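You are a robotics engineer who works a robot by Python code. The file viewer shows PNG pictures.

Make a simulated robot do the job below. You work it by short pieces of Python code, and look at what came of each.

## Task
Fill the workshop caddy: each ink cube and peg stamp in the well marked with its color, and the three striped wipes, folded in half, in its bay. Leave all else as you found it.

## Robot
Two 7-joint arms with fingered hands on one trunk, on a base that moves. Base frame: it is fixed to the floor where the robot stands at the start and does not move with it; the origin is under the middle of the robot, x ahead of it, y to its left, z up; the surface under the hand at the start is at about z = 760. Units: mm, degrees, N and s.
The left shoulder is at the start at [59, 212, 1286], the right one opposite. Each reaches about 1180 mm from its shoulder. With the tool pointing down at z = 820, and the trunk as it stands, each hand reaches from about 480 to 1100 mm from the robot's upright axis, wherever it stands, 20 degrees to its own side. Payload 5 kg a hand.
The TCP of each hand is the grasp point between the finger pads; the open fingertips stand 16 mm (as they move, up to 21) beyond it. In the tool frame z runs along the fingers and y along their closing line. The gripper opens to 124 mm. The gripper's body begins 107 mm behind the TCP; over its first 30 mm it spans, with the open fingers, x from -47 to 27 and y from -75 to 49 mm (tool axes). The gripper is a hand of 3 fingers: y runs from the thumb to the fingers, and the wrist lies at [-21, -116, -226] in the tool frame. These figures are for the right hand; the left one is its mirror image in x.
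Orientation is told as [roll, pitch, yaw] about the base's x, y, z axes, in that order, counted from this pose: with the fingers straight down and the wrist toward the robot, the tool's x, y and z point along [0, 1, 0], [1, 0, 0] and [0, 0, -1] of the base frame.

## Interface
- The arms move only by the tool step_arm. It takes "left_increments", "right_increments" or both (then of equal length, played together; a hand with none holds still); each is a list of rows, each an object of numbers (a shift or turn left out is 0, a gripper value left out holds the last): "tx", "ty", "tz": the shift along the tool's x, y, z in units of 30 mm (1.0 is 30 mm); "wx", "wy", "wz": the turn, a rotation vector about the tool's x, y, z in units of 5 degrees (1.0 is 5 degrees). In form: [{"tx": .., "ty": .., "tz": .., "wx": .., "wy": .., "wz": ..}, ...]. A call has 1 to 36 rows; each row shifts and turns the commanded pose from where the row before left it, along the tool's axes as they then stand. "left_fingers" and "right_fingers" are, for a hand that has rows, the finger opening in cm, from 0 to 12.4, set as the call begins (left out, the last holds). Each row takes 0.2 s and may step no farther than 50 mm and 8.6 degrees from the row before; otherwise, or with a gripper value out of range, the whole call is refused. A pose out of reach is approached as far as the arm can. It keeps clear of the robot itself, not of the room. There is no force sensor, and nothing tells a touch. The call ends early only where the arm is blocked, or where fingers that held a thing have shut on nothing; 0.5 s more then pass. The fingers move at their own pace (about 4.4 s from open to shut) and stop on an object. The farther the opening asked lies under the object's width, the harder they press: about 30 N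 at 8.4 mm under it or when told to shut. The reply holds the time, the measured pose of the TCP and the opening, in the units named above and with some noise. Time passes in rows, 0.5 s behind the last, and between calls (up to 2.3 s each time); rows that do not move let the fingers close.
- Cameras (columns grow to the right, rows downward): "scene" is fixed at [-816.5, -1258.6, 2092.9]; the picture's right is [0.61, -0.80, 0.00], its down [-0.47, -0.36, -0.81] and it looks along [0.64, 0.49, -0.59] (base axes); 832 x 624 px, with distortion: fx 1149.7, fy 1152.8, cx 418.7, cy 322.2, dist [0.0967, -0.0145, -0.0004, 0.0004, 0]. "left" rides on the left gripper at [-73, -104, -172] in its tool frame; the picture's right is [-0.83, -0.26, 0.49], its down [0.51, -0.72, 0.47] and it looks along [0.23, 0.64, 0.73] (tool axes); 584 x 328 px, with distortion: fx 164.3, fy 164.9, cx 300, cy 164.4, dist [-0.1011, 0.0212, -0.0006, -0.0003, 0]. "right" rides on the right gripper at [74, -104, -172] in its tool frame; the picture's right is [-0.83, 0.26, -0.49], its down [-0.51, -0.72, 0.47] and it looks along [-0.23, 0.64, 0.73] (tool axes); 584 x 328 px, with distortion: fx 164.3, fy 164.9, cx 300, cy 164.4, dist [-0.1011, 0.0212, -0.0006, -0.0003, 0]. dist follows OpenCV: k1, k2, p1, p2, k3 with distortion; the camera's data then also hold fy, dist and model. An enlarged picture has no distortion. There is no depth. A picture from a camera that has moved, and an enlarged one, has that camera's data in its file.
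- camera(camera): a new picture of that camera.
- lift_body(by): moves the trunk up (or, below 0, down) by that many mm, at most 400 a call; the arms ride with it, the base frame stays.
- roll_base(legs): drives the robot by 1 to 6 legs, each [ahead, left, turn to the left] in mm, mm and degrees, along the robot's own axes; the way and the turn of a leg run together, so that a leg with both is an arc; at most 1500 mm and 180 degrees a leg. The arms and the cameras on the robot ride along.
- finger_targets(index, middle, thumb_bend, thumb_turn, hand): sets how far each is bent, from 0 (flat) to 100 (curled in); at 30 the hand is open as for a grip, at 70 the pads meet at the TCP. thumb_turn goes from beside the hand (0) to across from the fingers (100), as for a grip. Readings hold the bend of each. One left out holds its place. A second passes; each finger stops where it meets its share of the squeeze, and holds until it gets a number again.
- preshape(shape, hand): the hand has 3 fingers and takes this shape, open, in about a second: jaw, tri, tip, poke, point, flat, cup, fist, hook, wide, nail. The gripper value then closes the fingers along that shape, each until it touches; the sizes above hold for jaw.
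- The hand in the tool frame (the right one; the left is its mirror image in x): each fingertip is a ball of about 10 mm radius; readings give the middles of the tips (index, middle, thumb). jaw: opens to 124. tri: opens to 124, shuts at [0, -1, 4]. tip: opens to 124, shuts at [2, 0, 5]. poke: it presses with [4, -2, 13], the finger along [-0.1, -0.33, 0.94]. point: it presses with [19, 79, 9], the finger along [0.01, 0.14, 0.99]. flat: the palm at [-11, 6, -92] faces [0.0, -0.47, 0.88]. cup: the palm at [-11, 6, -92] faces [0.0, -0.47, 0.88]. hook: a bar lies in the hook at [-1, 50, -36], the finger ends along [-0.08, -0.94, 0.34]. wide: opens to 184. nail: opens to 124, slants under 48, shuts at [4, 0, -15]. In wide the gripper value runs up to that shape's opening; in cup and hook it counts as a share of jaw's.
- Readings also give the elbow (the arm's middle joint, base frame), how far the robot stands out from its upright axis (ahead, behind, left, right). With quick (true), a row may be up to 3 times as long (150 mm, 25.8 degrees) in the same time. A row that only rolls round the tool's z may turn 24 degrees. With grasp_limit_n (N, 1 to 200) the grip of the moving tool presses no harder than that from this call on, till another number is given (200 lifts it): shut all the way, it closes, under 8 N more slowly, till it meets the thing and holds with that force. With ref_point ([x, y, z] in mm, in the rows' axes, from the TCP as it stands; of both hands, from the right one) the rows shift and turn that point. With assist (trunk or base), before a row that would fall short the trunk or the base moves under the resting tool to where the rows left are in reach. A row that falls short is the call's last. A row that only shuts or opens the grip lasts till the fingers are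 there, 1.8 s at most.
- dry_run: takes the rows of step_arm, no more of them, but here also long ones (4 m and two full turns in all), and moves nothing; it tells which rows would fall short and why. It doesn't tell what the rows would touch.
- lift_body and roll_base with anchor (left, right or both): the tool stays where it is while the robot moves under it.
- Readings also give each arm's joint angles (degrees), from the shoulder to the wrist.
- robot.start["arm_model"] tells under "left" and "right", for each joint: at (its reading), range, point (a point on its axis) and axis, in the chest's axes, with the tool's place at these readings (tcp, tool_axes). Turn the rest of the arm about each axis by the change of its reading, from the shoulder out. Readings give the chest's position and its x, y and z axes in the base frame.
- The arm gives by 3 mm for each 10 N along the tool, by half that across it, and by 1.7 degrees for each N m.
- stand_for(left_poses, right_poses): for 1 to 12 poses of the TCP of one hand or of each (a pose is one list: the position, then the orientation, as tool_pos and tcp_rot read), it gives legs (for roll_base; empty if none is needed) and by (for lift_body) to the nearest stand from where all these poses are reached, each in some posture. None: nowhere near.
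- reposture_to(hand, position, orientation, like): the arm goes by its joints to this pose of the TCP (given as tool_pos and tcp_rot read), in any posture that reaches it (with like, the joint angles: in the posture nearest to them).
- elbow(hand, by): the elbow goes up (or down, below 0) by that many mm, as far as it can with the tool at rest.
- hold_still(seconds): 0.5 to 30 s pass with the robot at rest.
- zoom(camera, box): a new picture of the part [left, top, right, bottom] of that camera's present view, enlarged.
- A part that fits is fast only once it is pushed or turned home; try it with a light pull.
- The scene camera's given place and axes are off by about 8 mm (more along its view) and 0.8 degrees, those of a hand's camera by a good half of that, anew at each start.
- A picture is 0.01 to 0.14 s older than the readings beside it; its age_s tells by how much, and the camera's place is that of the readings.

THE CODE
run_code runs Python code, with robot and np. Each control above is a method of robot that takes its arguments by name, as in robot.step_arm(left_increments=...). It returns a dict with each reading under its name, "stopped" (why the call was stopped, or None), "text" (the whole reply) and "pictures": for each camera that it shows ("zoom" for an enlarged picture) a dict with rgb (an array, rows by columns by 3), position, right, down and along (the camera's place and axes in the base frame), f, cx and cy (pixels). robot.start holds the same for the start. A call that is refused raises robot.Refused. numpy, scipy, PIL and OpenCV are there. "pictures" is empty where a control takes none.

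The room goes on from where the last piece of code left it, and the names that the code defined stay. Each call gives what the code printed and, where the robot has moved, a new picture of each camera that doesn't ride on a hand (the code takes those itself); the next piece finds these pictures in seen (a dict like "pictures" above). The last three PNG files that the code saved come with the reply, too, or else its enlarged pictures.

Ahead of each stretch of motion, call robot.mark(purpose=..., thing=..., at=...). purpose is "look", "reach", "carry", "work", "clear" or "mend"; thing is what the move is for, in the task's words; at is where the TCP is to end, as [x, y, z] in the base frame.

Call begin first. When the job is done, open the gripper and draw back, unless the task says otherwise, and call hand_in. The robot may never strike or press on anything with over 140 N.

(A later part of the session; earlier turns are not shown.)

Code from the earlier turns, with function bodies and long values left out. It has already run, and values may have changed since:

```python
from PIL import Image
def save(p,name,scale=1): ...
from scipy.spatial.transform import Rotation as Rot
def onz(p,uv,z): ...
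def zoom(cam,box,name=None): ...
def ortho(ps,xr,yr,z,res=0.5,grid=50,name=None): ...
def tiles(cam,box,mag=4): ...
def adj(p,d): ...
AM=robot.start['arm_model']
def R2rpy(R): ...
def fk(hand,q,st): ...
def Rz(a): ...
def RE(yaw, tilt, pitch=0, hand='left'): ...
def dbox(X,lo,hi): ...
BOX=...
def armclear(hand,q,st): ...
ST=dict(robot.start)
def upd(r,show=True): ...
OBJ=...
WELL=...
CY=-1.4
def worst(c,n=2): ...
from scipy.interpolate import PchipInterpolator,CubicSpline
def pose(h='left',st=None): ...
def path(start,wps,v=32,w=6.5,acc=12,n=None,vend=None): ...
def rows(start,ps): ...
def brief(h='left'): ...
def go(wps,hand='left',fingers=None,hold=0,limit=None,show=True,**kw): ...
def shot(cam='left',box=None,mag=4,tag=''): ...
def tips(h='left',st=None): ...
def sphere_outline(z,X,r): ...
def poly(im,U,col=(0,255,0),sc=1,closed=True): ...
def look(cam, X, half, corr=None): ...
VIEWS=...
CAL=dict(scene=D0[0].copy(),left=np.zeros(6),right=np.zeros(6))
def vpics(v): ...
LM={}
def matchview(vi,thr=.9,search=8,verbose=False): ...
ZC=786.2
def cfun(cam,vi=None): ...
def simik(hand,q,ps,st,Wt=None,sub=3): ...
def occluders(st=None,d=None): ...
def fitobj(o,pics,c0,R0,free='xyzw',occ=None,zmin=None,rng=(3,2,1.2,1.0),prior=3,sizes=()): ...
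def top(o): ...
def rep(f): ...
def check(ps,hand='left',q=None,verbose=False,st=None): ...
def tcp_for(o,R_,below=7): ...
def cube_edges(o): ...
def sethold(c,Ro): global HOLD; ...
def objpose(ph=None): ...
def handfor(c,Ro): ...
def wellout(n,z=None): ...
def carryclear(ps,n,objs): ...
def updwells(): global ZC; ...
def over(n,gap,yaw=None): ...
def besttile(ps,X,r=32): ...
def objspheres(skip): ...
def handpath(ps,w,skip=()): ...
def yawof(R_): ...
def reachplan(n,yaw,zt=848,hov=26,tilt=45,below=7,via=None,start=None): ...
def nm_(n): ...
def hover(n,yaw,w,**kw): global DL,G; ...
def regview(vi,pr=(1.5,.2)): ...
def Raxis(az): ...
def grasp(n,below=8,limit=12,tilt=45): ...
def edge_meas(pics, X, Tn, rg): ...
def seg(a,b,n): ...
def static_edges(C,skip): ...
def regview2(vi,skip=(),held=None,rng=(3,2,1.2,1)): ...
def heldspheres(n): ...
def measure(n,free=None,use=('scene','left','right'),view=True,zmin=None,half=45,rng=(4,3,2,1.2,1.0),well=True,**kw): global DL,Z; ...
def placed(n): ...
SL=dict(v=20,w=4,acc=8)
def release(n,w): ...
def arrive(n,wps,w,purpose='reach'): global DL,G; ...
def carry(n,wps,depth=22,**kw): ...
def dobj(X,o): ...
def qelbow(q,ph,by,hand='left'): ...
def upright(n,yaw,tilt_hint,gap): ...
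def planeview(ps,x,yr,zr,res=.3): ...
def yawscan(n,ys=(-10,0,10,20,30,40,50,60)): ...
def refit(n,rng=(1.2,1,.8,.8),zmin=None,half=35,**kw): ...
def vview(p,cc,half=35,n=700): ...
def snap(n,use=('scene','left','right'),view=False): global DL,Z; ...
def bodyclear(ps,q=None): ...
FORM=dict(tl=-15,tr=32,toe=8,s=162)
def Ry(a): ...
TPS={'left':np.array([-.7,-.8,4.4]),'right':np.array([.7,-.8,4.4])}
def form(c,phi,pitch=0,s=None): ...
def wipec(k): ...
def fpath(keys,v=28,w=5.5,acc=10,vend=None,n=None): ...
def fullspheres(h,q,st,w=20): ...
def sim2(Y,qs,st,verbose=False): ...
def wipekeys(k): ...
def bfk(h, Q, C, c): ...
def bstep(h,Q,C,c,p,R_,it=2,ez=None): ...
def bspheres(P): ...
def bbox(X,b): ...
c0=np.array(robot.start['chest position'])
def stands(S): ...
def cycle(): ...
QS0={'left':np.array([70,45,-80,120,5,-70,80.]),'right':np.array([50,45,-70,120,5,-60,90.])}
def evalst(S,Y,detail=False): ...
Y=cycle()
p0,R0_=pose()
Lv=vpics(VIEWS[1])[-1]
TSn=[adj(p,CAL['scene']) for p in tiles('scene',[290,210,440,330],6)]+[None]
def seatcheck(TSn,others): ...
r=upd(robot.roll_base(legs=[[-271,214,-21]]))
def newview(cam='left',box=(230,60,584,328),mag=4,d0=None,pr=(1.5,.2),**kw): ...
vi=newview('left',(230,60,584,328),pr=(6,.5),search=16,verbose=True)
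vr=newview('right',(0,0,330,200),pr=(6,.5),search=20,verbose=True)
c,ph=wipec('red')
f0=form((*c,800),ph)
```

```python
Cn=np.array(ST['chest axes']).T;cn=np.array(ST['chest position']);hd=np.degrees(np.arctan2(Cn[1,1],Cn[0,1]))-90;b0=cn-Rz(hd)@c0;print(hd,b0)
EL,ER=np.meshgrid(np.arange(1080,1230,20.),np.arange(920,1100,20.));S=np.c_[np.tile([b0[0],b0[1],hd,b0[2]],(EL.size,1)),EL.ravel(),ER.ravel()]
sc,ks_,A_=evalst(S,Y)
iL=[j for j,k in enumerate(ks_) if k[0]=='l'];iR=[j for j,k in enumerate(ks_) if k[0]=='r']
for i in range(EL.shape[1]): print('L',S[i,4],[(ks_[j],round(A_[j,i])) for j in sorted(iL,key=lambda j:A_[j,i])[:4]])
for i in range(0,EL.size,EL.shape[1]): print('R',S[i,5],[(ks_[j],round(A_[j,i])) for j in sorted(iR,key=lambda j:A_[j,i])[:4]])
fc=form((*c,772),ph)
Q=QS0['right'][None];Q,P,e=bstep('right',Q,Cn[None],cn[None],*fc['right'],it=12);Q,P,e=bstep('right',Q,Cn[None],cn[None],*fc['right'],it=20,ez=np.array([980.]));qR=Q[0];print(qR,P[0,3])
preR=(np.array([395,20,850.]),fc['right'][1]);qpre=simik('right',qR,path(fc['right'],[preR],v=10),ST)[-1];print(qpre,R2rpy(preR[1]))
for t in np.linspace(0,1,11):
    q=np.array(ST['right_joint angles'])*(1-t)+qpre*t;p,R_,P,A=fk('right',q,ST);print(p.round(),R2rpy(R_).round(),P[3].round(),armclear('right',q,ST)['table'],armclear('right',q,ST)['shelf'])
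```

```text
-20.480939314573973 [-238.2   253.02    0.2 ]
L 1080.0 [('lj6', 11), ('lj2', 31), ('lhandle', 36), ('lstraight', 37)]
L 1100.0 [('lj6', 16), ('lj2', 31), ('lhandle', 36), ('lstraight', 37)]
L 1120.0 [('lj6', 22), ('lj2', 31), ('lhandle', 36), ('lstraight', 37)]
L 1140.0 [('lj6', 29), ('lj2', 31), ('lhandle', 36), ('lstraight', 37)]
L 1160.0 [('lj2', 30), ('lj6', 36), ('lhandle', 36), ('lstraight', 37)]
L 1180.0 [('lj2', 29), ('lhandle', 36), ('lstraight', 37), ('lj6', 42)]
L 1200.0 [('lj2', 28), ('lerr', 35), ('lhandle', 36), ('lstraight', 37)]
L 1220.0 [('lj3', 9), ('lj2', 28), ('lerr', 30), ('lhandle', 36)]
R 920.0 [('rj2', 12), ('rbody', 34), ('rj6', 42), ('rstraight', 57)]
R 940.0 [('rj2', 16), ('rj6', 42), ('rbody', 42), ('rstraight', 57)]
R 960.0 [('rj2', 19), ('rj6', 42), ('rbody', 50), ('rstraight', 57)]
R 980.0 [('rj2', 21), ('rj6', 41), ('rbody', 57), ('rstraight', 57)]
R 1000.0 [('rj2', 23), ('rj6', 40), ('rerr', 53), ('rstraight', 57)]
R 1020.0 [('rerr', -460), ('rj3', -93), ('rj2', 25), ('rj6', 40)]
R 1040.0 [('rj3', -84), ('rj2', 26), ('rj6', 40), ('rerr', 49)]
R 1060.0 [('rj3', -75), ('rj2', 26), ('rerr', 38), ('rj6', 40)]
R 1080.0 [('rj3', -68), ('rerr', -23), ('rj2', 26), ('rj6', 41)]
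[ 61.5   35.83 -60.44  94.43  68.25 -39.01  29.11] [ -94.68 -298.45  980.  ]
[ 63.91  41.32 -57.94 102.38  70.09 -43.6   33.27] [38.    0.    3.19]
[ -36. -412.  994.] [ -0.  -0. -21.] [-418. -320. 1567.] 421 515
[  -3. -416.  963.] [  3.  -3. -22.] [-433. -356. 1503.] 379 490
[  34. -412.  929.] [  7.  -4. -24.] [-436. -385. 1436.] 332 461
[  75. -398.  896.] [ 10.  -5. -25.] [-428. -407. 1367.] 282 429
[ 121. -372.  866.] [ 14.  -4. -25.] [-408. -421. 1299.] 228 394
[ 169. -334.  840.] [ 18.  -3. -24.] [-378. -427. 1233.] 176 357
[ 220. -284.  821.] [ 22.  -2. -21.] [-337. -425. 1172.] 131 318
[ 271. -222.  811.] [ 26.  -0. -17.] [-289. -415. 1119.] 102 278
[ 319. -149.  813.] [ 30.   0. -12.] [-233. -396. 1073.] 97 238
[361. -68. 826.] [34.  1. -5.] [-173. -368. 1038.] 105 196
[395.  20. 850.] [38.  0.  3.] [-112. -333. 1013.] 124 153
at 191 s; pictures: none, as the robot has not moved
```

```python
robot.mark(purpose='reach',thing='red striped wipe',at=fc['left'][0].round().tolist())
fh=form((*c,840),ph)
go([fh['left']],fingers=4.0,v=28,w=5.5)
robot.mark(purpose='reach',thing='red striped wipe',at=fc['right'][0].round().tolist())
upd(robot.preshape(shape='tip',hand='right'))
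preR=(np.array([392,10,885.]),fc['right'][1]);qpre=simik('right',qR,path(fc['right'],[preR],v=10),ST)[-1]
mn=1e9
for t in np.linspace(0,1,21):
    q=np.array(ST['right_joint angles'])*(1-t)+qpre*t;a=fullspheres('right',q,ST,118);b=fullspheres('left',ST['left_joint angles'],ST,40);mn=min(mn,(np.linalg.norm(a[:,None,:3]-b[None,:,:3],axis=2)-a[:,3:]-b[:,3]).min())
print('mutual',mn);assert mn>15
r=upd(robot.reposture_to(hand='right',position=preR[0].tolist(),orientation=R2rpy(preR[1]).tolist(),like=qpre.tolist()));brief('right')
```

```text
left t 193.6 pos [421.9, 209.7, 844.5] rot [18.9, 0.3, -8.6] w 40.8 elbow [337.9, 590.9, 1214.0] q [103.4, 43.7, -108.6, 118.9, 34.8, -91.3, 90.5] tips [[-1.1, 28.5, 4.5], [12.5, -3.4, -56.3], [-0.8, -30.3, 2.9]] chest [-199.6, 238.7, 1293.4] {'shelf': 230, 'wall': 367, 'table': 146, 'bluebox': 584, 'rail': 379, 'caddy': 208, 'baywall': 198, 'wall2': 376, 'handle': 407}
mutual 98.77010577808204
right t 200.3 pos [391.8, 10.2, 885.4] rot [38.0, 0.1, 2.9] w 116.0 elbow [-115.1, -341.1, 1023.1] q [64.7, 42.6, -55.5, 104.8, 70.9, -46.7, 34.8] tips [[0.5, 71.0, 3.2], [-13.1, -4.5, -57.3], [-0.3, -71.7, 1.8]] chest [-200.0, 239.0, 1293.7] {'shelf': 130, 'wall': 390, 'table': 159, 'bluebox': 369, 'rail': 404, 'caddy': 202, 'baywall': 225, 'wall2': 405, 'handle': 584}
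at 200 s; pictures: scene
```

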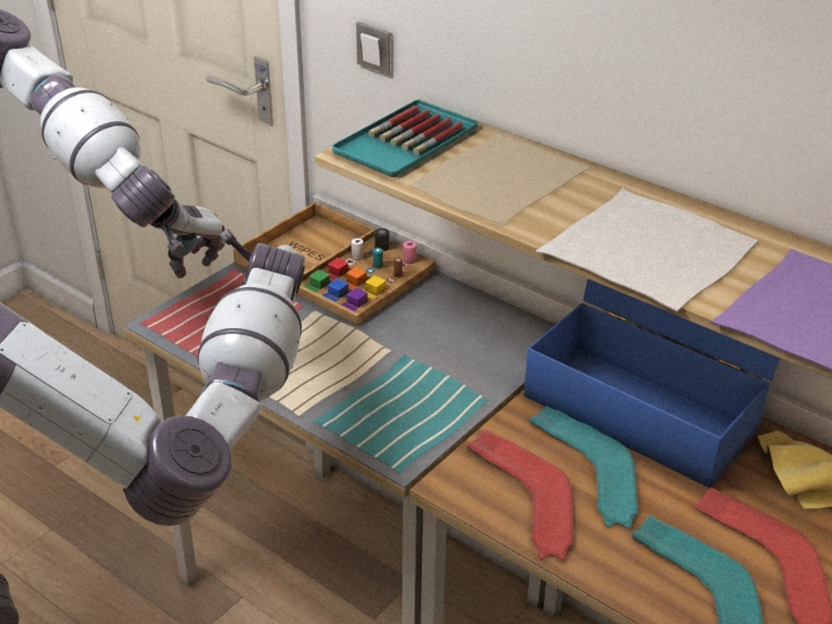

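```python
OFF={'left':np.array([1.5,-1.3,1.]),'right':np.array([.6,.7,.9])}
def step2(P,fingers=None,hold=0,limit=None,dry=False):
    a={h+'_increments':rows(pose(h),P[h])+[{'tx':0}]*hold for h in P}
    if dry: return robot.dry_run(**a)['text']
    if fingers is not None:
        for h in P: a[h+'_fingers']=fingers
    if limit: a['grasp_limit_n']=limit
    r=upd(robot.step_arm(**a))
    for h in P: print(h,'err',pose(h)[0]-P[h][-1][0],'pos',ST[h+'_tool_pos'],'w',ST[h+'_width'],'elbow',ST[h+'_elbow'],'q',ST[h+'_joint angles'],'tips',ST[h+'_fingertips'][::2])
    return r
def formo(y,**kw):
    f=form(y[:3],y[3],y[4],**kw);return {h:(f[h][0]-OFF[h],f[h][1]) for h in f}
fh=formo((*c,792,ph,0));nn=max(len(path(pose(h),[fh[h]],v=18,acc=7)) for h in fh)+3
P={h:path(pose(h),[fh[h]],v=18,acc=7,n=nn) for h in fh};print(nn,step2(P,dry=True))
step2(P,fingers=4.0)
vl=newview('left',(230,20,584,328),d0=VIEWS[vi]['d'],pr=(3,.3));vr=newview('right',(0,0,350,328),d0=VIEWS[vr]['d'],pr=(4,.4))
save(VIEWS[vl]['pics'][-1],'a.png',2);save(VIEWS[vr]['pics'][-1],'b.png',2)
```

```text
12 every row is in reach
left fingertips at the last pose, as now bent (base frame): [[449.0, 208.0, 791.0], [415.0, 206.0, 854.0], [391.0, 218.0, 793.0]]
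right fingertips at the last pose, as now bent (base frame): [[484.0, 51.0, 792.0], [412.0, -1.0, 831.0], [342.0, 42.0, 792.0]]
left err [0.26 0.18 0.21] pos [420.4, 211.5, 795.6] w 40.8 elbow [336.0, 582.2, 1188.9] q [99.9, 42.4, -110.7, 116.0, 30.3, -89.0, 92.2] tips [[-1.1, 28.5, 4.5], [-0.8, -30.3, 2.9]]
right err [-0.11 -0.19 -0.64] pos [413.3, 45.0, 793.5] w 37.6 elbow [-96.0, -297.9, 978.9] q [61.1, 35.8, -58.1, 96.0, 67.9, -41.7, 29.6] tips [[0.7, 29.0, 5.2], [0.1, -30.9, 3.8]]
view 56 left matches 6 rms 0.28 d [ 0.14 -2.16  1.21 -0.06 -0.02 -0.01]
view 57 right matches 6 rms 0.26 d [-1.38 -3.6   1.56 -0.08 -0.04  0.04]
at 205 s; pictures: scene, a.png, b.png
```

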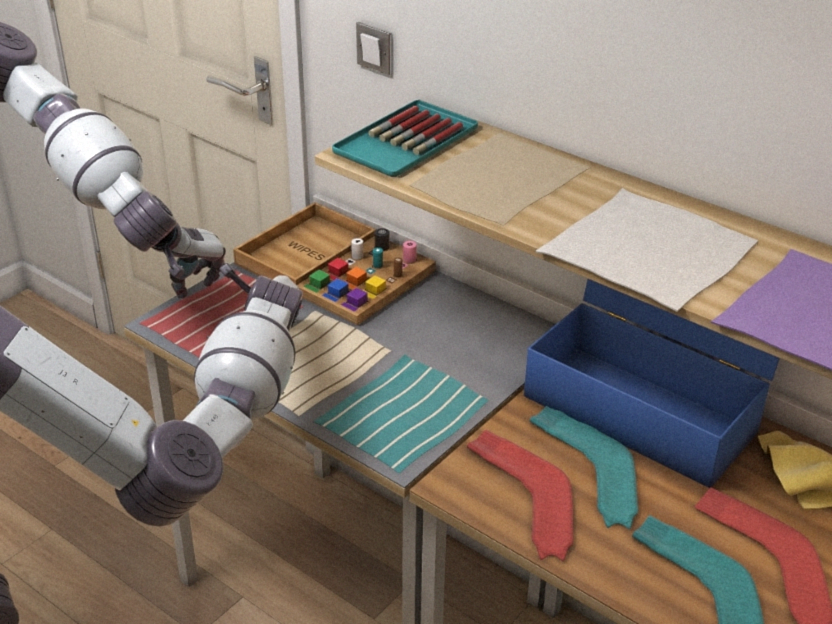

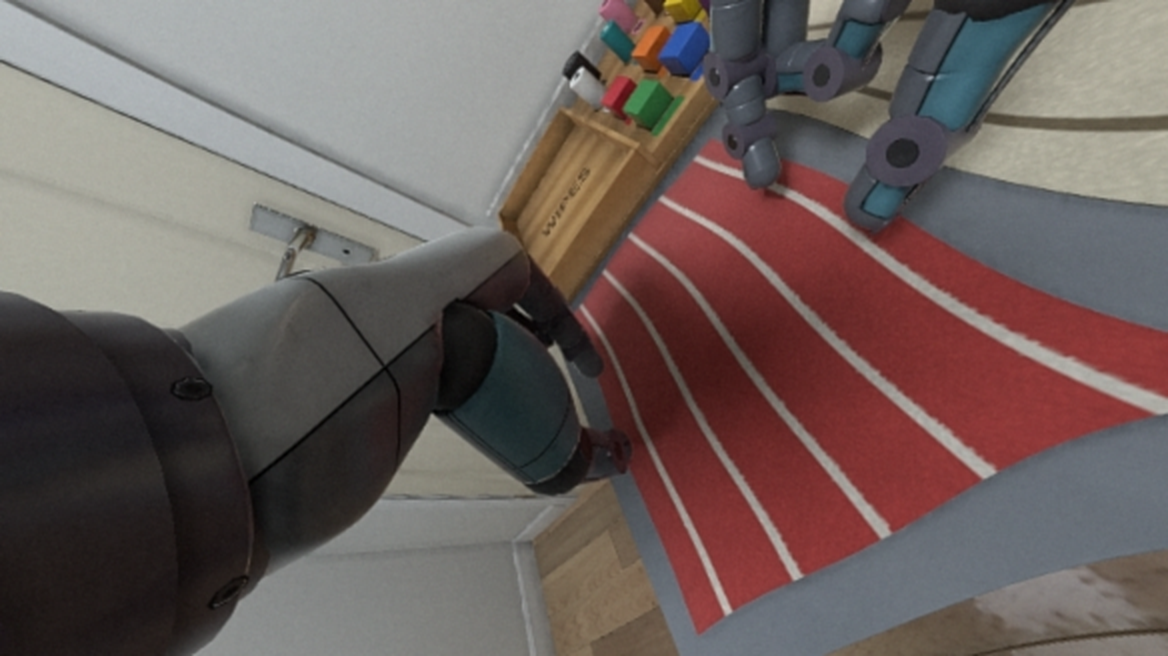

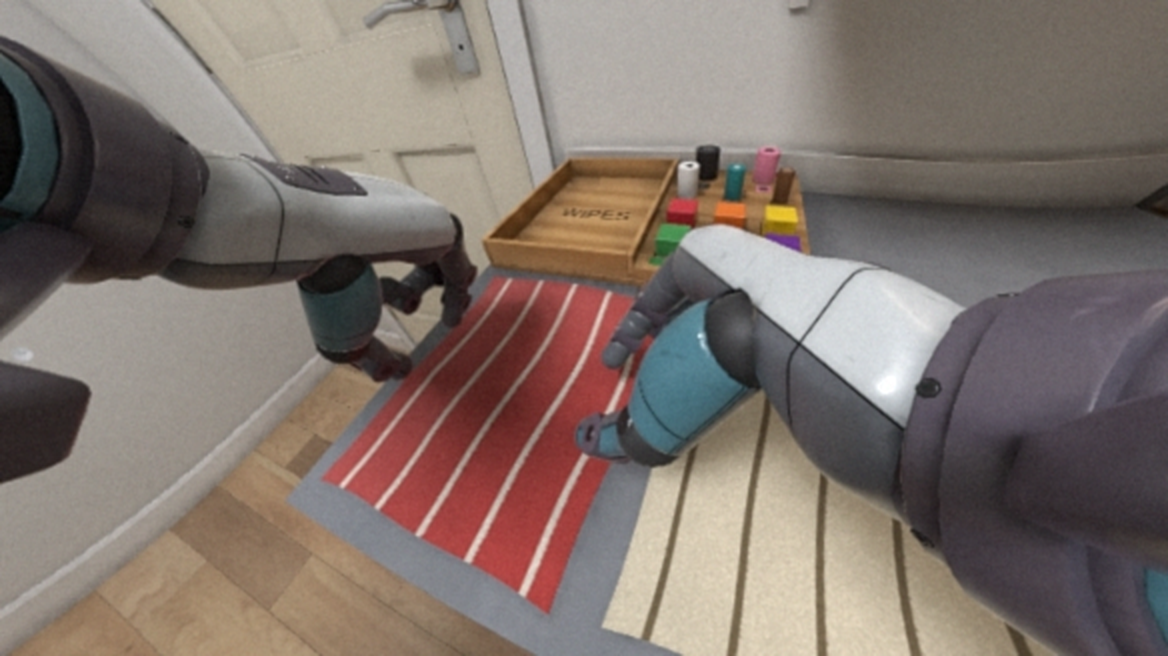

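```python
def ttips(h,d): 
    p,R_=pose(h);T=tips(h)[[0,2]];return T+d[:3]+np.cross(np.radians(d[3:]),T-p)
dl=VIEWS[vl]['d'];dr=VIEWS[vr]['d'];TL_=ttips('left',dl);TR_=ttips('right',dr);print(TL_,TR_)
cL_=cfun('left',vl);cR_=cfun('right',vr);cS_=cfun('scene')
def tipview(c_,cam,T,half,hh=45):
    z=c_(look(cam,T.mean(0),half,c_));v=vview(z,T.mean(0),hh,620);im=np.clip(v['rgb']*1.35,0,255).astype(np.uint8)
    for X in T: poly(im,sphere_outline(v,X,10),(255,255,0))
    return v,im
V1,i1=tipview(cL_,'left',TR_,95);V2,i2=tipview(cR_,'right',TR_,75);V3,i3=tipview(cR_,'right',TL_,70);V4,i4=tipview(cS_,'scene',TL_,55)
Image.fromarray(np.concatenate([i1,i2],1)).save('a.png');Image.fromarray(np.concatenate([i3,i4],1)).save('b.png')
```

```text
[[448.77 205.26 792.31]
 [390.66 214.33 793.69]] [[440.64  46.89 791.35]
 [380.92  41.96 792.16]]
at 205 s; pictures: a.png, b.png
```

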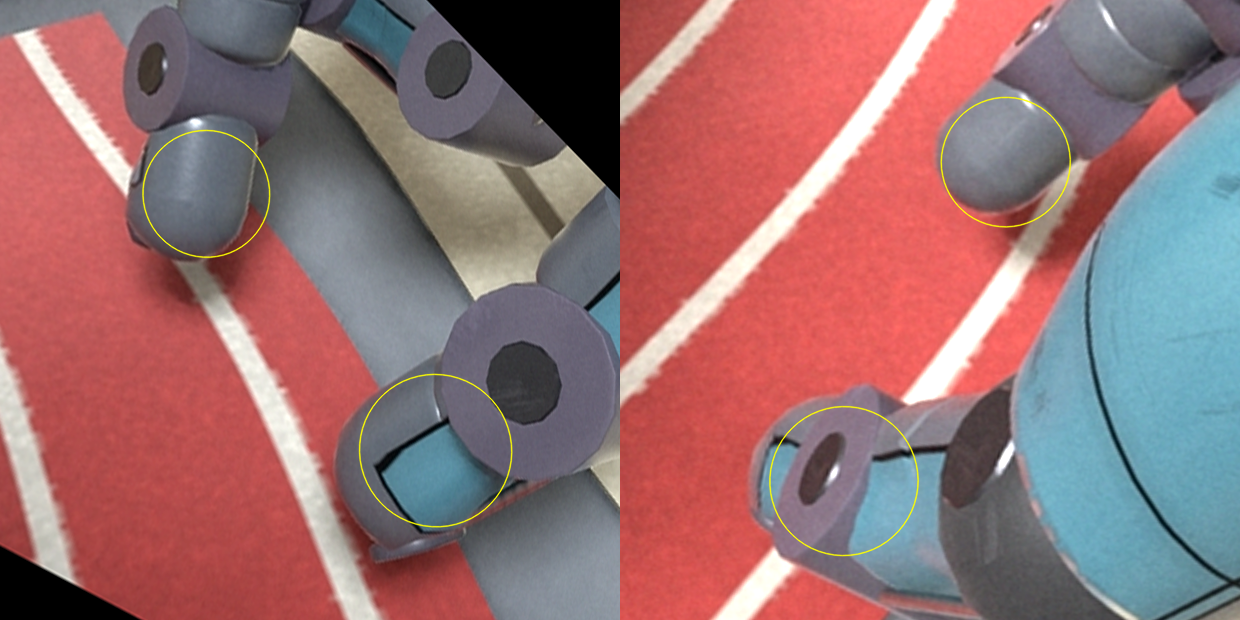

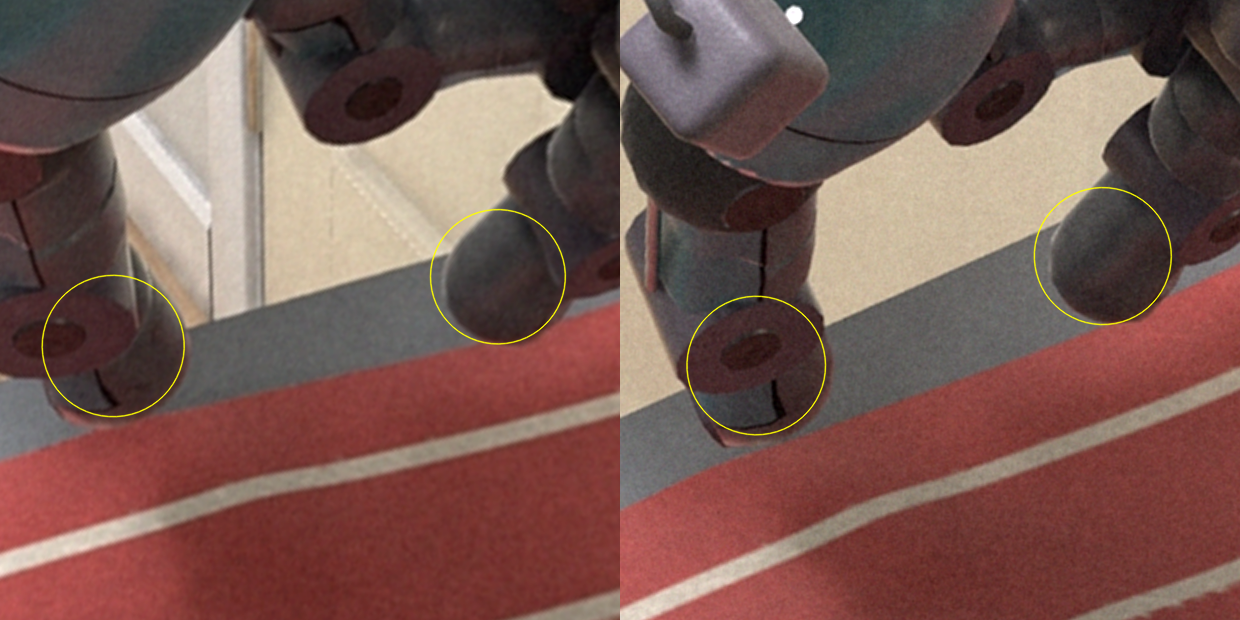

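```python
OFF={'left':np.array([.1,-2.2,1.2]),'right':np.array([-1.,-1.5,1.0])}
def fgo(keys,fingers=None,hold=0,limit=None,dry=False,**kw):
    # keys[0] is where the pair stands now; any leftover offset is blended out over the first rows
    Y_=fpath(keys,**kw);P={};f0=formo(np.array(keys[0],float))
    for h in('left','right'):
        p,R_=pose(h);dp=p-f0[h][0];dr=Rot.from_matrix(R_@f0[h][1].T).as_rotvec();P[h]=[]
        for i,y in enumerate(Y_):
            a=max(0,1-(i+1)/min(len(Y_),5));q,Q=formo(y)[h];P[h].append((q+dp*a,Rot.from_rotvec(dr*a).as_matrix()@Q))
    if dry: return step2(P,dry=True)
    return step2(P,fingers,hold,limit)
fgo([(*c,792,ph,0),(*c,769.5,ph,0)],v=8,acc=5,vend=2,hold=1)
def both(a='a.png',b='b.png',sc=2):
    save(robot.camera(camera='left')['pictures']['left'],a,sc);save(robot.camera(camera='right')['pictures']['right'],b,sc)
def pinch(limit=25):
    upd(robot.step_arm(left_increments=[{'tx':0}],right_increments=[{'tx':0}],left_fingers=0,right_fingers=0,grasp_limit_n=limit))
    for h in('left','right'): print(h,ST[h+'_tool_pos'],ST[h+'_width'],ST[h+'_fingertips'][::2])
robot.mark(purpose='work',thing='red striped wipe',at=[421,211,925])
pinch();both()
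```

```text
left err [-0.24 -0.32  2.61] pos [421.3, 211.9, 775.3] w 39.2 elbow [336.0, 578.0, 1179.9] q [98.5, 41.7, -111.5, 114.1, 29.2, -87.5, 93.3] tips [[-1.1, 28.5, 4.5], [-0.8, -30.3, 2.9]]
right err [-0.31 -0.79  3.26] pos [414.7, 46.6, 774.8] w 41.2 elbow [-96.1, -291.1, 972.7] q [60.4, 34.9, -58.5, 93.9, 68.3, -40.5, 27.8] tips [[0.7, 29.0, 5.2], [0.4, -32.2, 2.5]]
left [422.3, 213.1, 775.1] 0.0 [[-4.6, 3.6, 5.6], [1.2, -9.8, 4.1]]
right [415.1, 48.0, 773.5] 0.4 [[4.5, 6.8, 5.5], [2.7, -9.7, 3.1]]
at 211 s; pictures: scene, a.png, b.png
```

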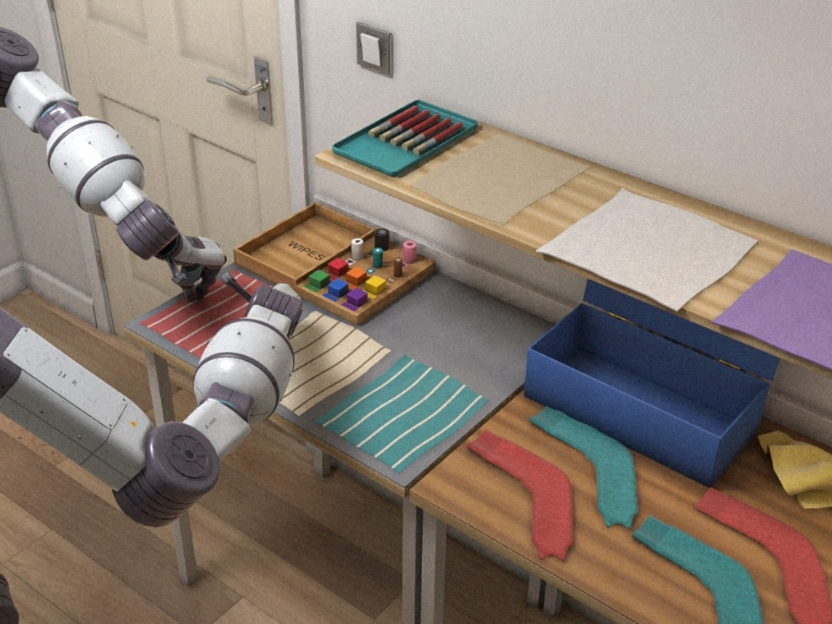

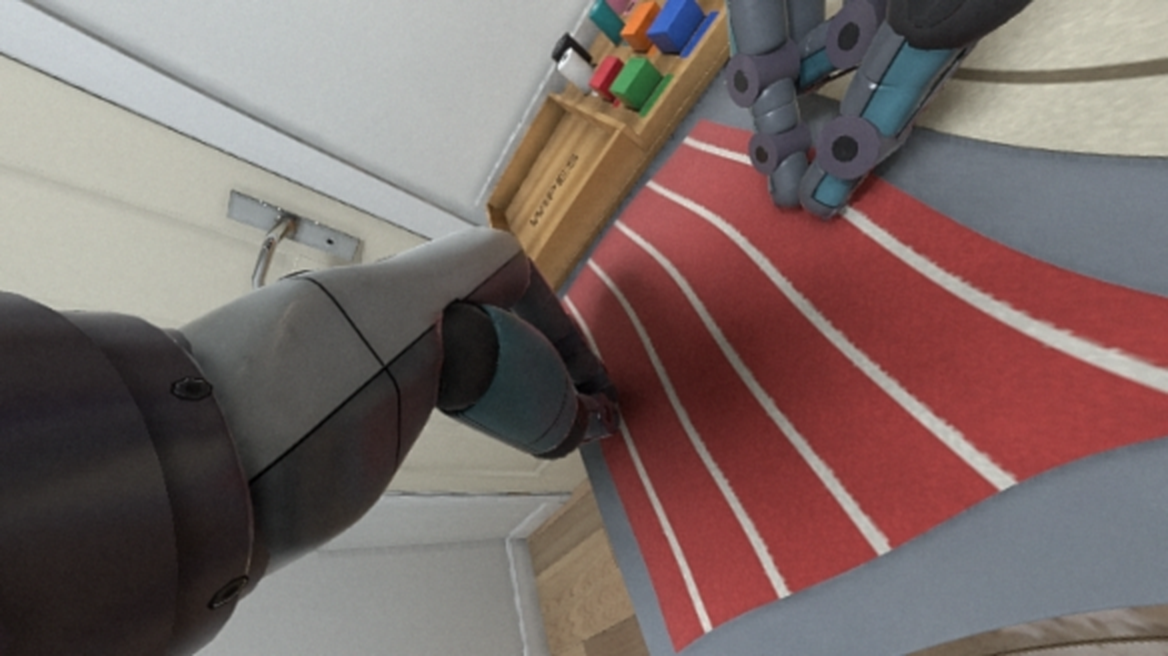

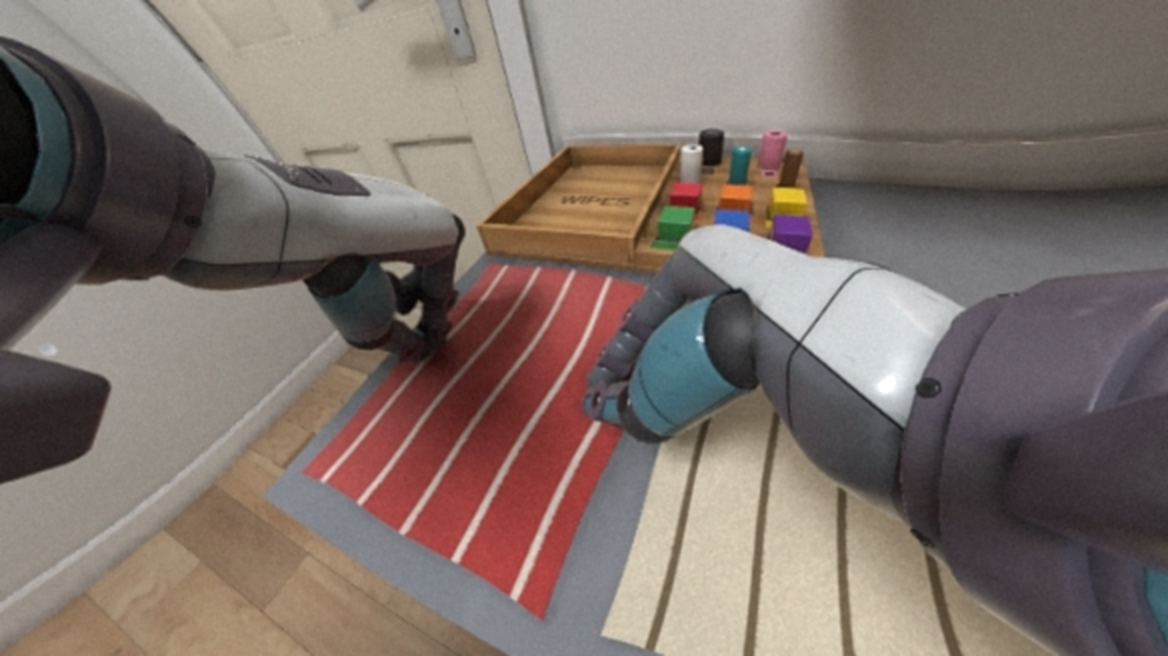

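```python
vl=newview('left',(230,20,584,328),d0=VIEWS[vl]['d'],pr=(3,.3),verbose=True);vr=newview('right',(0,0,420,328),d0=VIEWS[vr]['d'],pr=(4,.4),verbose=True)
dl=VIEWS[vl]['d'];dr=VIEWS[vr]['d'];TL_=ttips('left',dl);TR_=ttips('right',dr);print(TL_,TR_)
cL_=cfun('left',vl);cR_=cfun('right',vr)
V1,i1=tipview(cL_,'left',TR_,60,35);V2,i2=tipview(cL_,'left',TL_,50,35);V3,i3=tipview(cR_,'right',TL_,50,35);V4,i4=tipview(cS_,'scene',TL_,55,35)
Image.fromarray(np.concatenate([i1,i2],1)).save('a.png');Image.fromarray(np.concatenate([i3,i4],1)).save('b.png')
_=ortho(vpics(VIEWS[vr]),(270,570),(-30,270),761.3,.4,20,name='c.png')
```

```text
58 [('blueLl', [-0.8, -0.3], 0.99), ('w0', [-0.5, -1.0], 0.95), ('w1', [-0.4, -0.4], 0.99), ('w2', [-1.4, -0.3], 0.96), ('w3', [-0.7, -0.2], 0.99), ('w4', [-0.7, 0.0], 1.0)]
view 58 left matches 6 rms 0.46 d [ 0.05 -1.93  1.69 -0.03 -0.02  0.06]
59 [('pinkL', [-1.2, 0.4], 0.93), ('rw_fl', [0.1, 0.1], 0.96), ('w0', [-0.3, -0.1], 0.99), ('w1', [-0.1, -0.1], 0.99), ('w2', [-0.4, -0.1], 0.98), ('w3', [-0.0, -0.2], 0.98), ('w15', [0.1, -0.0], 0.91)]
view 59 right matches 7 rms 0.21 d [-1.54 -3.48  1.65 -0.13 -0.1  -0.01]
[[425.55 208.14 770.01]
 [413.02 215.05 773.28]] [[419.93  51.84 773.57]
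 [403.63  47.97 774.39]]
at 211 s; pictures: a.png, b.png, c.png
```

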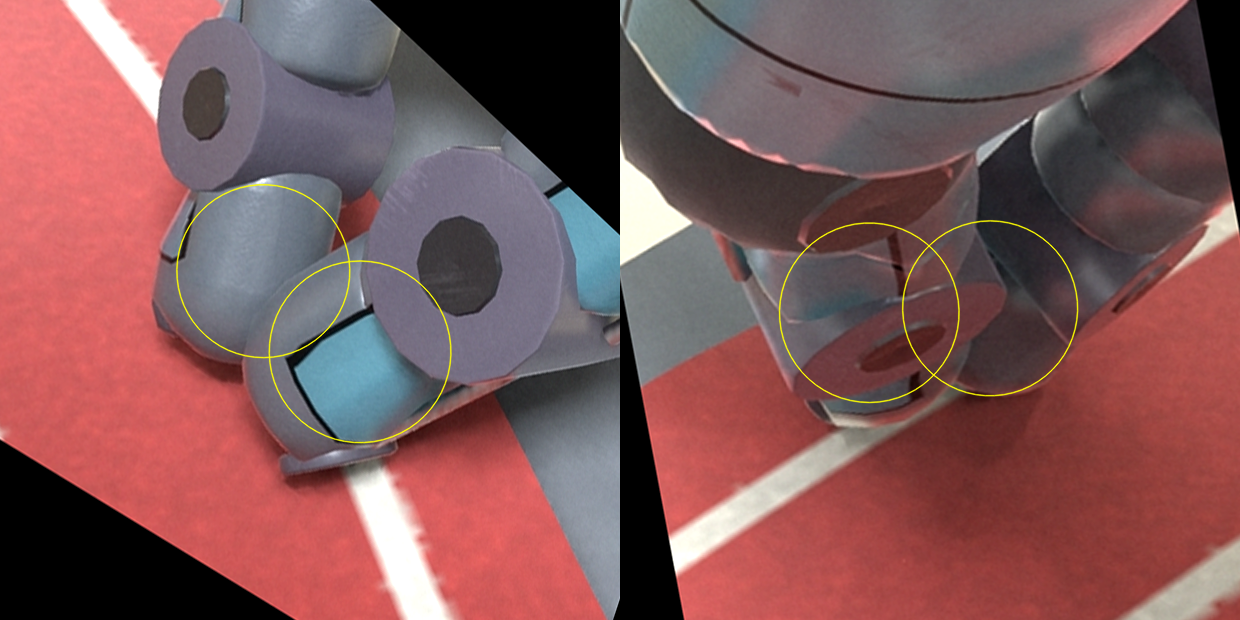

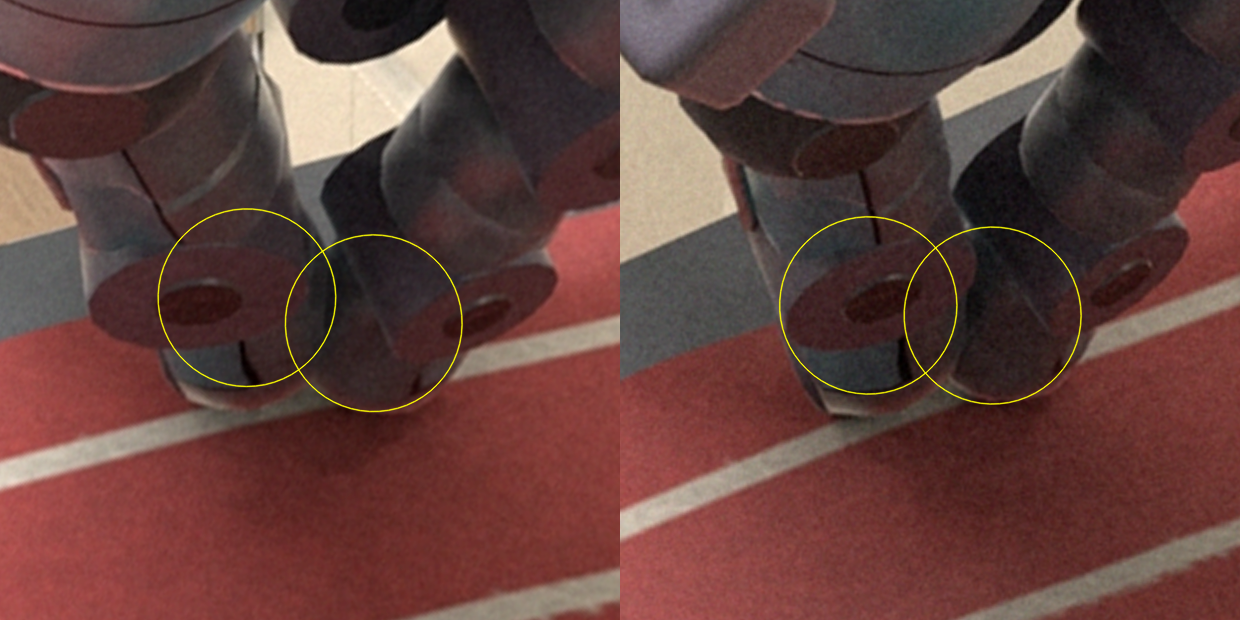

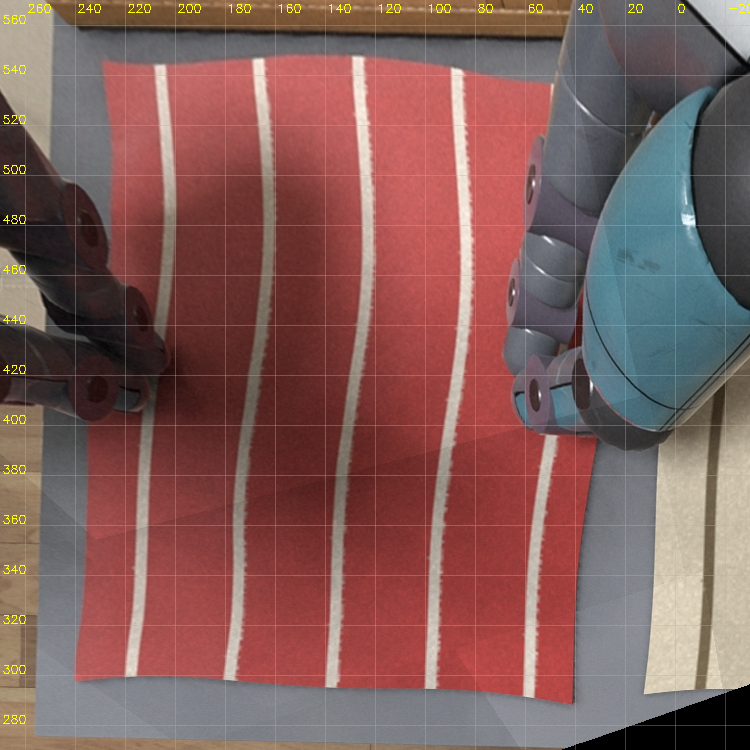

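```python
OFF={'left':np.array([.1,-2.,1.4]),'right':np.array([-1.1,-1.5,1.1])}
FPLACE=dict(FORM);FPICK=dict(tl=0,tr=6,toe=11,s=160)
def form(c,phi,pitch=0,a=0,s=None):
    # a: 0 = upright pair for the pinch, 1 = leaned pair for the bay
    Fm={k:FPICK[k]*(1-a)+FPLACE[k]*a for k in FPICK};F=Rz(phi)@Ry(-pitch);s=s or FPICK['s'];out={}
    for h,sg,t in(('left',1,Fm['tl']),('right',-1,Fm['tr'])):
        R_=F@RE(-sg*Fm['toe'],t,0,h);out[h]=(np.array(c,float)+F@[0,sg*s/2,0]-R_@TPS[h],R_)
    return out
def formo(y,**kw):
    f=form(y[:3],y[3],y[4],y[5],**kw);return {h:(f[h][0]-OFF[h],f[h][1]) for h in f}
def fpath(keys,v=28,w=5.5,acc=10,vend=None,n=None):
    K_=np.array(keys,float);sc=np.array([1,1,1,v/w,v/w,32*v/w]);seg_=np.maximum(np.linalg.norm(np.diff(K_*sc,axis=0),axis=1),1e-3);s=np.r_[0,np.cumsum(seg_)];f=PchipInterpolator(s,K_)
    u=np.linspace(0,s[-1],600);Y=f(u);dY=np.diff(Y,axis=0);ds=np.maximum(np.linalg.norm(dY[:,:3],axis=1)+np.radians(abs(dY[:,3]))*40,np.linalg.norm(dY[:,3:]*[1,1,32],axis=1)*v/w)+1e-9
    L=np.r_[0,np.cumsum(ds)];Lm=(L[1:]+L[:-1])/2;vel=np.minimum(v,np.minimum(np.sqrt(2*acc*Lm),np.sqrt(2*(vend or acc)*(L[-1]-Lm))))
    T=np.r_[0,np.cumsum(ds/vel)];n=n or max(1,int(np.ceil(T[-1])));return f(np.interp(np.linspace(0,T[-1],n+1)[1:],T,u))
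def sim2(Y,qs=None,st=None,verbose=False):
    st=st or ST;qs=qs or {h:st[h+'_joint angles'] for h in('left','right')};FP=[formo(y) for y in Y];Q={h:np.array(simik(h,qs[h],[f[h] for f in FP],st)) for h in qs};m={}
    for i in range(len(Y)):
        S={h:fullspheres(h,Q[h][i],st) for h in Q};a,b=S['left'],S['right'];c_={'mutual':(np.linalg.norm(a[:,None,:3]-b[None,:,:3],axis=2)-a[:,3:]-b[:,3]).min()}
        for h in Q:
            lim=np.array(AM[h]['range']);mg=np.minimum(Q[h][i]-lim[:,0],lim[:,1]-Q[h][i]);c_[h[0]+'-j%d'%(mg.argmin()+1)]=mg.min()
            for k in('shelf','wall2','handle','table'): c_[h[0]+'-'+k]=(dbox(S[h][:23,:3],*BOX[k])-S[h][:23,3]).min()
            c_[h[0]+'-wall2']=(dbox(S[h][:,:3],*BOX['wall2'])-S[h][:,3]).min();c_[h[0]+'-pegs']=min((dobj(S[h][:,:3],o)-S[h][:,3]).min() for o in OBJ.values())
        if verbose: print(Y[i].round(),Q['left'][i].round(),Q['right'][i].round(),worst(c_,3))
        for k,v_ in c_.items(): m[k]=min(m.get(k,1e9),v_)
    return worst(m,6),{h:Q[h][-1].round(1) for h in Q}
def along(c,ph,d): return np.array(c)+d*np.array([np.cos(np.radians(ph)),np.sin(np.radians(ph))])
c1=along(c,ph,-2.5)
K1=[(*c,772.5,ph,0,1),(*c,782,ph,0,.9),(*c1,786,ph,-2.5,.1),(*c1,780,ph,-2.5,0)]
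print(sim2(fpath(K1,v=20,w=4.5)));print(fgo(K1,v=20,w=4.5,dry=True))
```

```text
([('l-j4', 26), ('mutual', 27), ('l-j6', 28), ('r-j4', 42), ('r-table', 54), ('l-table', 82)], {'left': array([  97.2,   53.1, -108.2,  117.7,   28.4,  -64.8,   93.1]), 'right': array([ 68.9,  31. , -67.4, 101.8,  38.2, -62.3,  38.8])})
every row is in reach
left fingertips at the last pose, as now bent (base frame): [[420.0, 207.0, 776.0], [421.0, 226.0, 845.0], [409.0, 216.0, 777.0]]
right fingertips at the last pose, as now bent (base frame): [[417.0, 57.0, 777.0], [415.0, 30.0, 852.0], [403.0, 52.0, 779.0]]
at 211 s; pictures: scene
```

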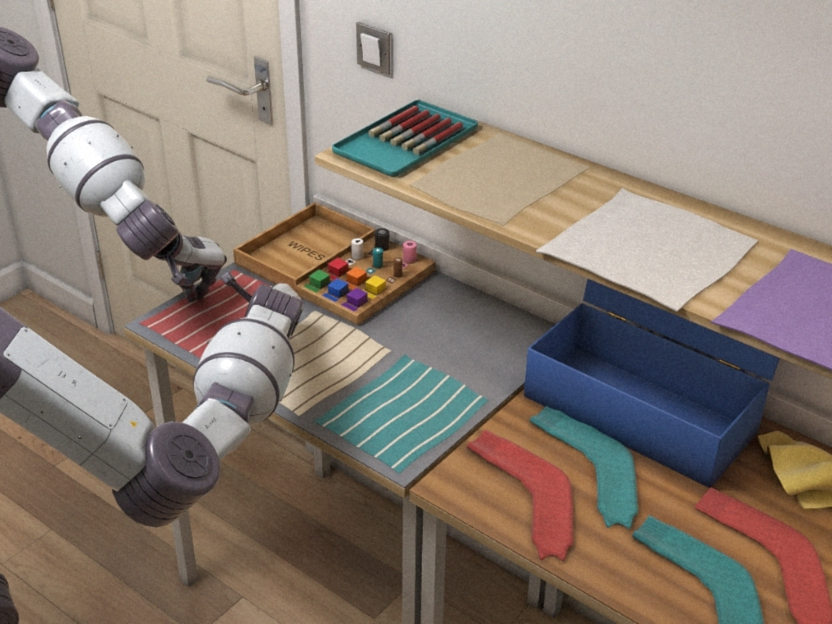

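```python
robot.mark(purpose='mend',thing='red striped wipe',at=[417,211,772])
fgo(K1,fingers=4.2,v=20,w=4.5,hold=1)
vl=newview('left',(230,20,584,328),d0=VIEWS[vl]['d'],pr=(3,.3));vr=newview('right',(0,0,420,328),d0=VIEWS[vr]['d'],pr=(4,.4))
dl=VIEWS[vl]['d'];dr=VIEWS[vr]['d'];TL_=ttips('left',dl);TR_=ttips('right',dr);print(TL_,TR_)
cL_=cfun('left',vl);cR_=cfun('right',vr)
V1,i1=tipview(cL_,'left',TR_,85,48);V3,i3=tipview(cR_,'right',TL_,85,48);V4,i4=tipview(cS_,'scene',TL_,55,48);V2,i2=tipview(cS_,'scene',TR_,55,48)
Image.fromarray(np.concatenate([i1,i3],1)).save('a.png');Image.fromarray(np.concatenate([i2,i4],1)).save('b.png')
```

```text
left err [-0.75 -0.41 -2.46] pos [418.7, 212.1, 780.5] w 39.2 elbow [298.0, 666.1, 1189.0] q [96.8, 53.2, -108.0, 117.7, 28.1, -64.6, 93.1] tips [[-1.4, 30.1, 4.8], [0.2, -31.7, 4.2]]
right err [ 0.27  0.22 -1.55] pos [413.1, 50.9, 781.6] w 41.2 elbow [-37.9, -281.1, 997.0] q [68.4, 31.0, -67.0, 102.0, 37.6, -62.1, 38.8] tips [[0.8, 30.6, 4.6], [0.2, -33.7, 3.3]]
view 60 left matches 5 rms 0.24 d [ 0.38 -2.63  1.51 -0.03 -0.03 -0.03]
view 61 right matches 5 rms 0.26 d [-0.87 -1.61  1.8  -0.03 -0.08 -0.04]
[[447.7  200.82 775.94]
 [388.21 217.34 779.17]] [[442.17  54.85 777.84]
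 [378.69  45.12 781.33]]
at 213 s; pictures: scene, a.png, b.png
```

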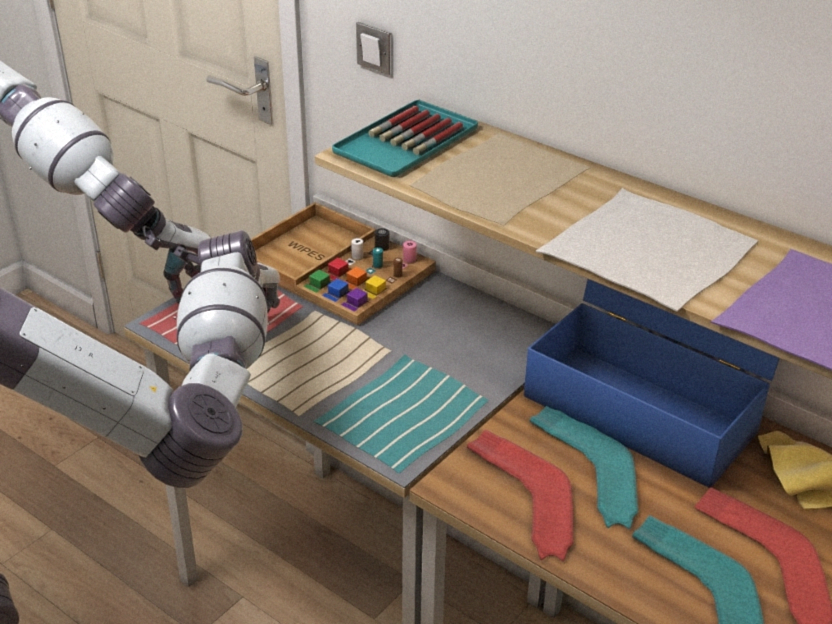

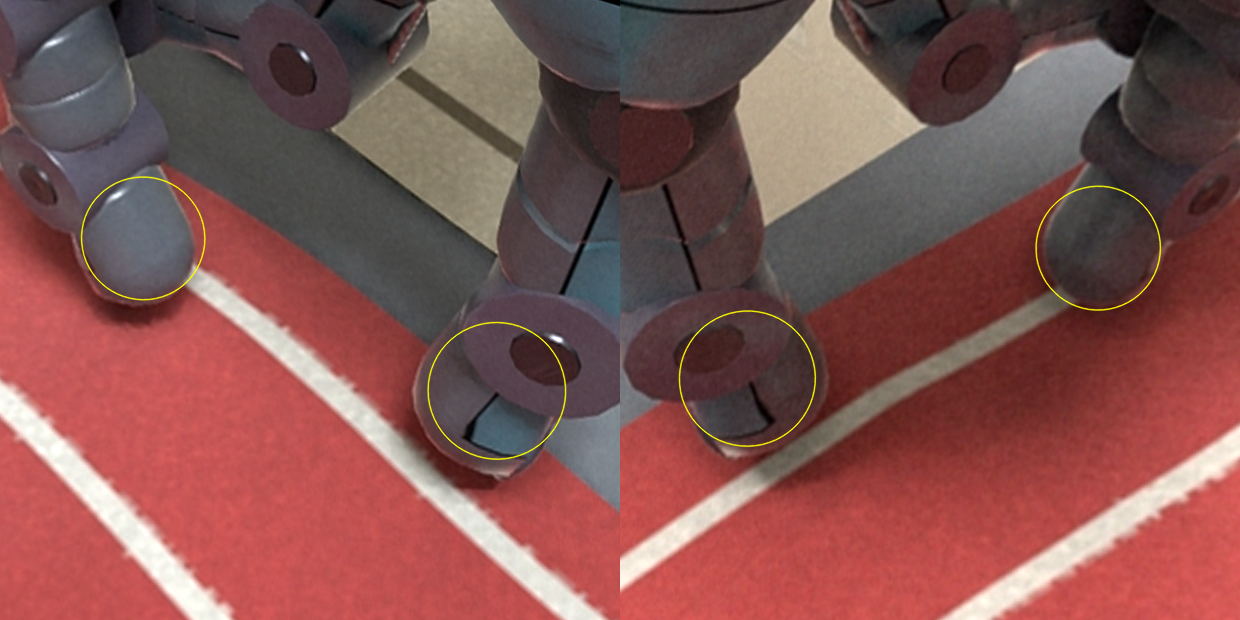

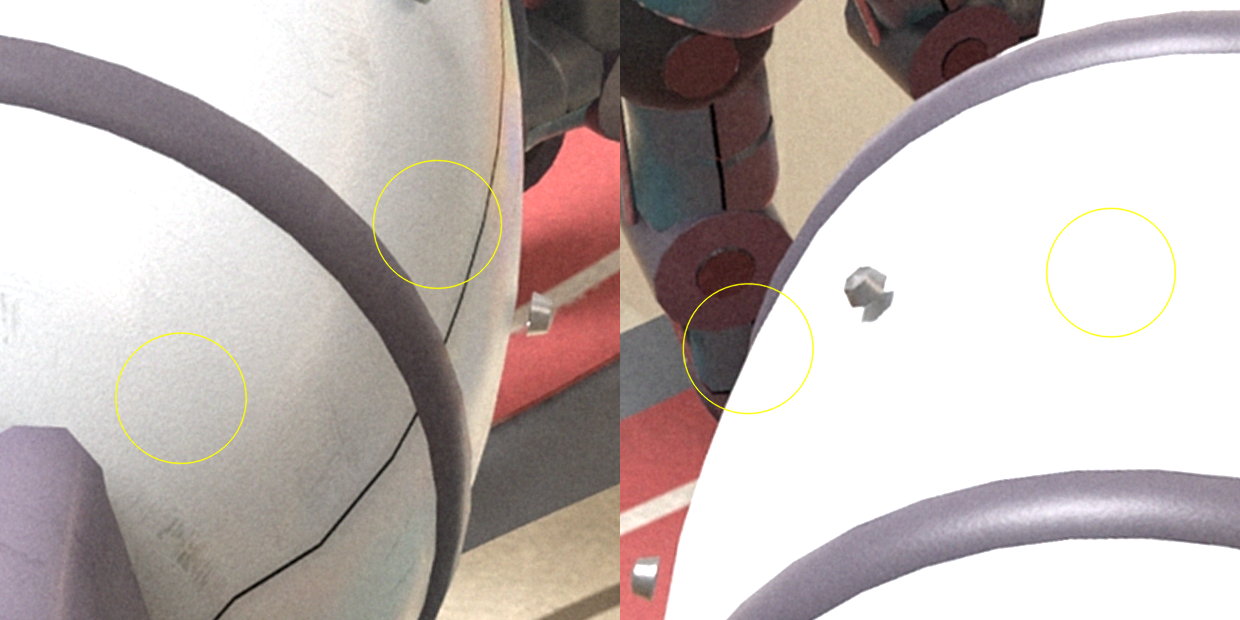

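```python
print(brief('left')); print(brief('right'))
both()
```

```text
left t 213.3 pos [418.7, 212.1, 780.5] rot [-0.6, 2.5, -14.0] w 39.2 elbow [298.0, 666.1, 1189.0] q [96.8, 53.2, -108.0, 117.7, 28.1, -64.6, 93.1] tips [[-1.4, 30.1, 4.8], [12.8, -3.9, -57.6], [0.2, -31.7, 4.2]] chest [-199.9, 238.9, 1293.6] {'shelf': 282, 'wall': 359, 'table': 86, 'bluebox': 636, 'rail': 354, 'caddy': 193, 'baywall': 184, 'wall2': 368, 'handle': 389}
None
right t 213.3 pos [413.1, 50.9, 781.6] rot [6.5, 2.1, 8.1] w 41.2 elbow [-37.9, -281.1, 997.0] q [68.4, 31.0, -67.0, 102.0, 37.6, -62.1, 38.8] tips [[0.8, 30.6, 4.6], [-13.0, -3.5, -56.3], [0.2, -33.7, 3.3]] chest [-199.9, 238.9, 1293.6] {'shelf': 155, 'wall': 366, 'table': 86, 'bluebox': 415, 'rail': 360, 'caddy': 134, 'baywall': 131, 'wall2': 375, 'handle': 504}
None
at 213 s; pictures: a.png, b.png
```

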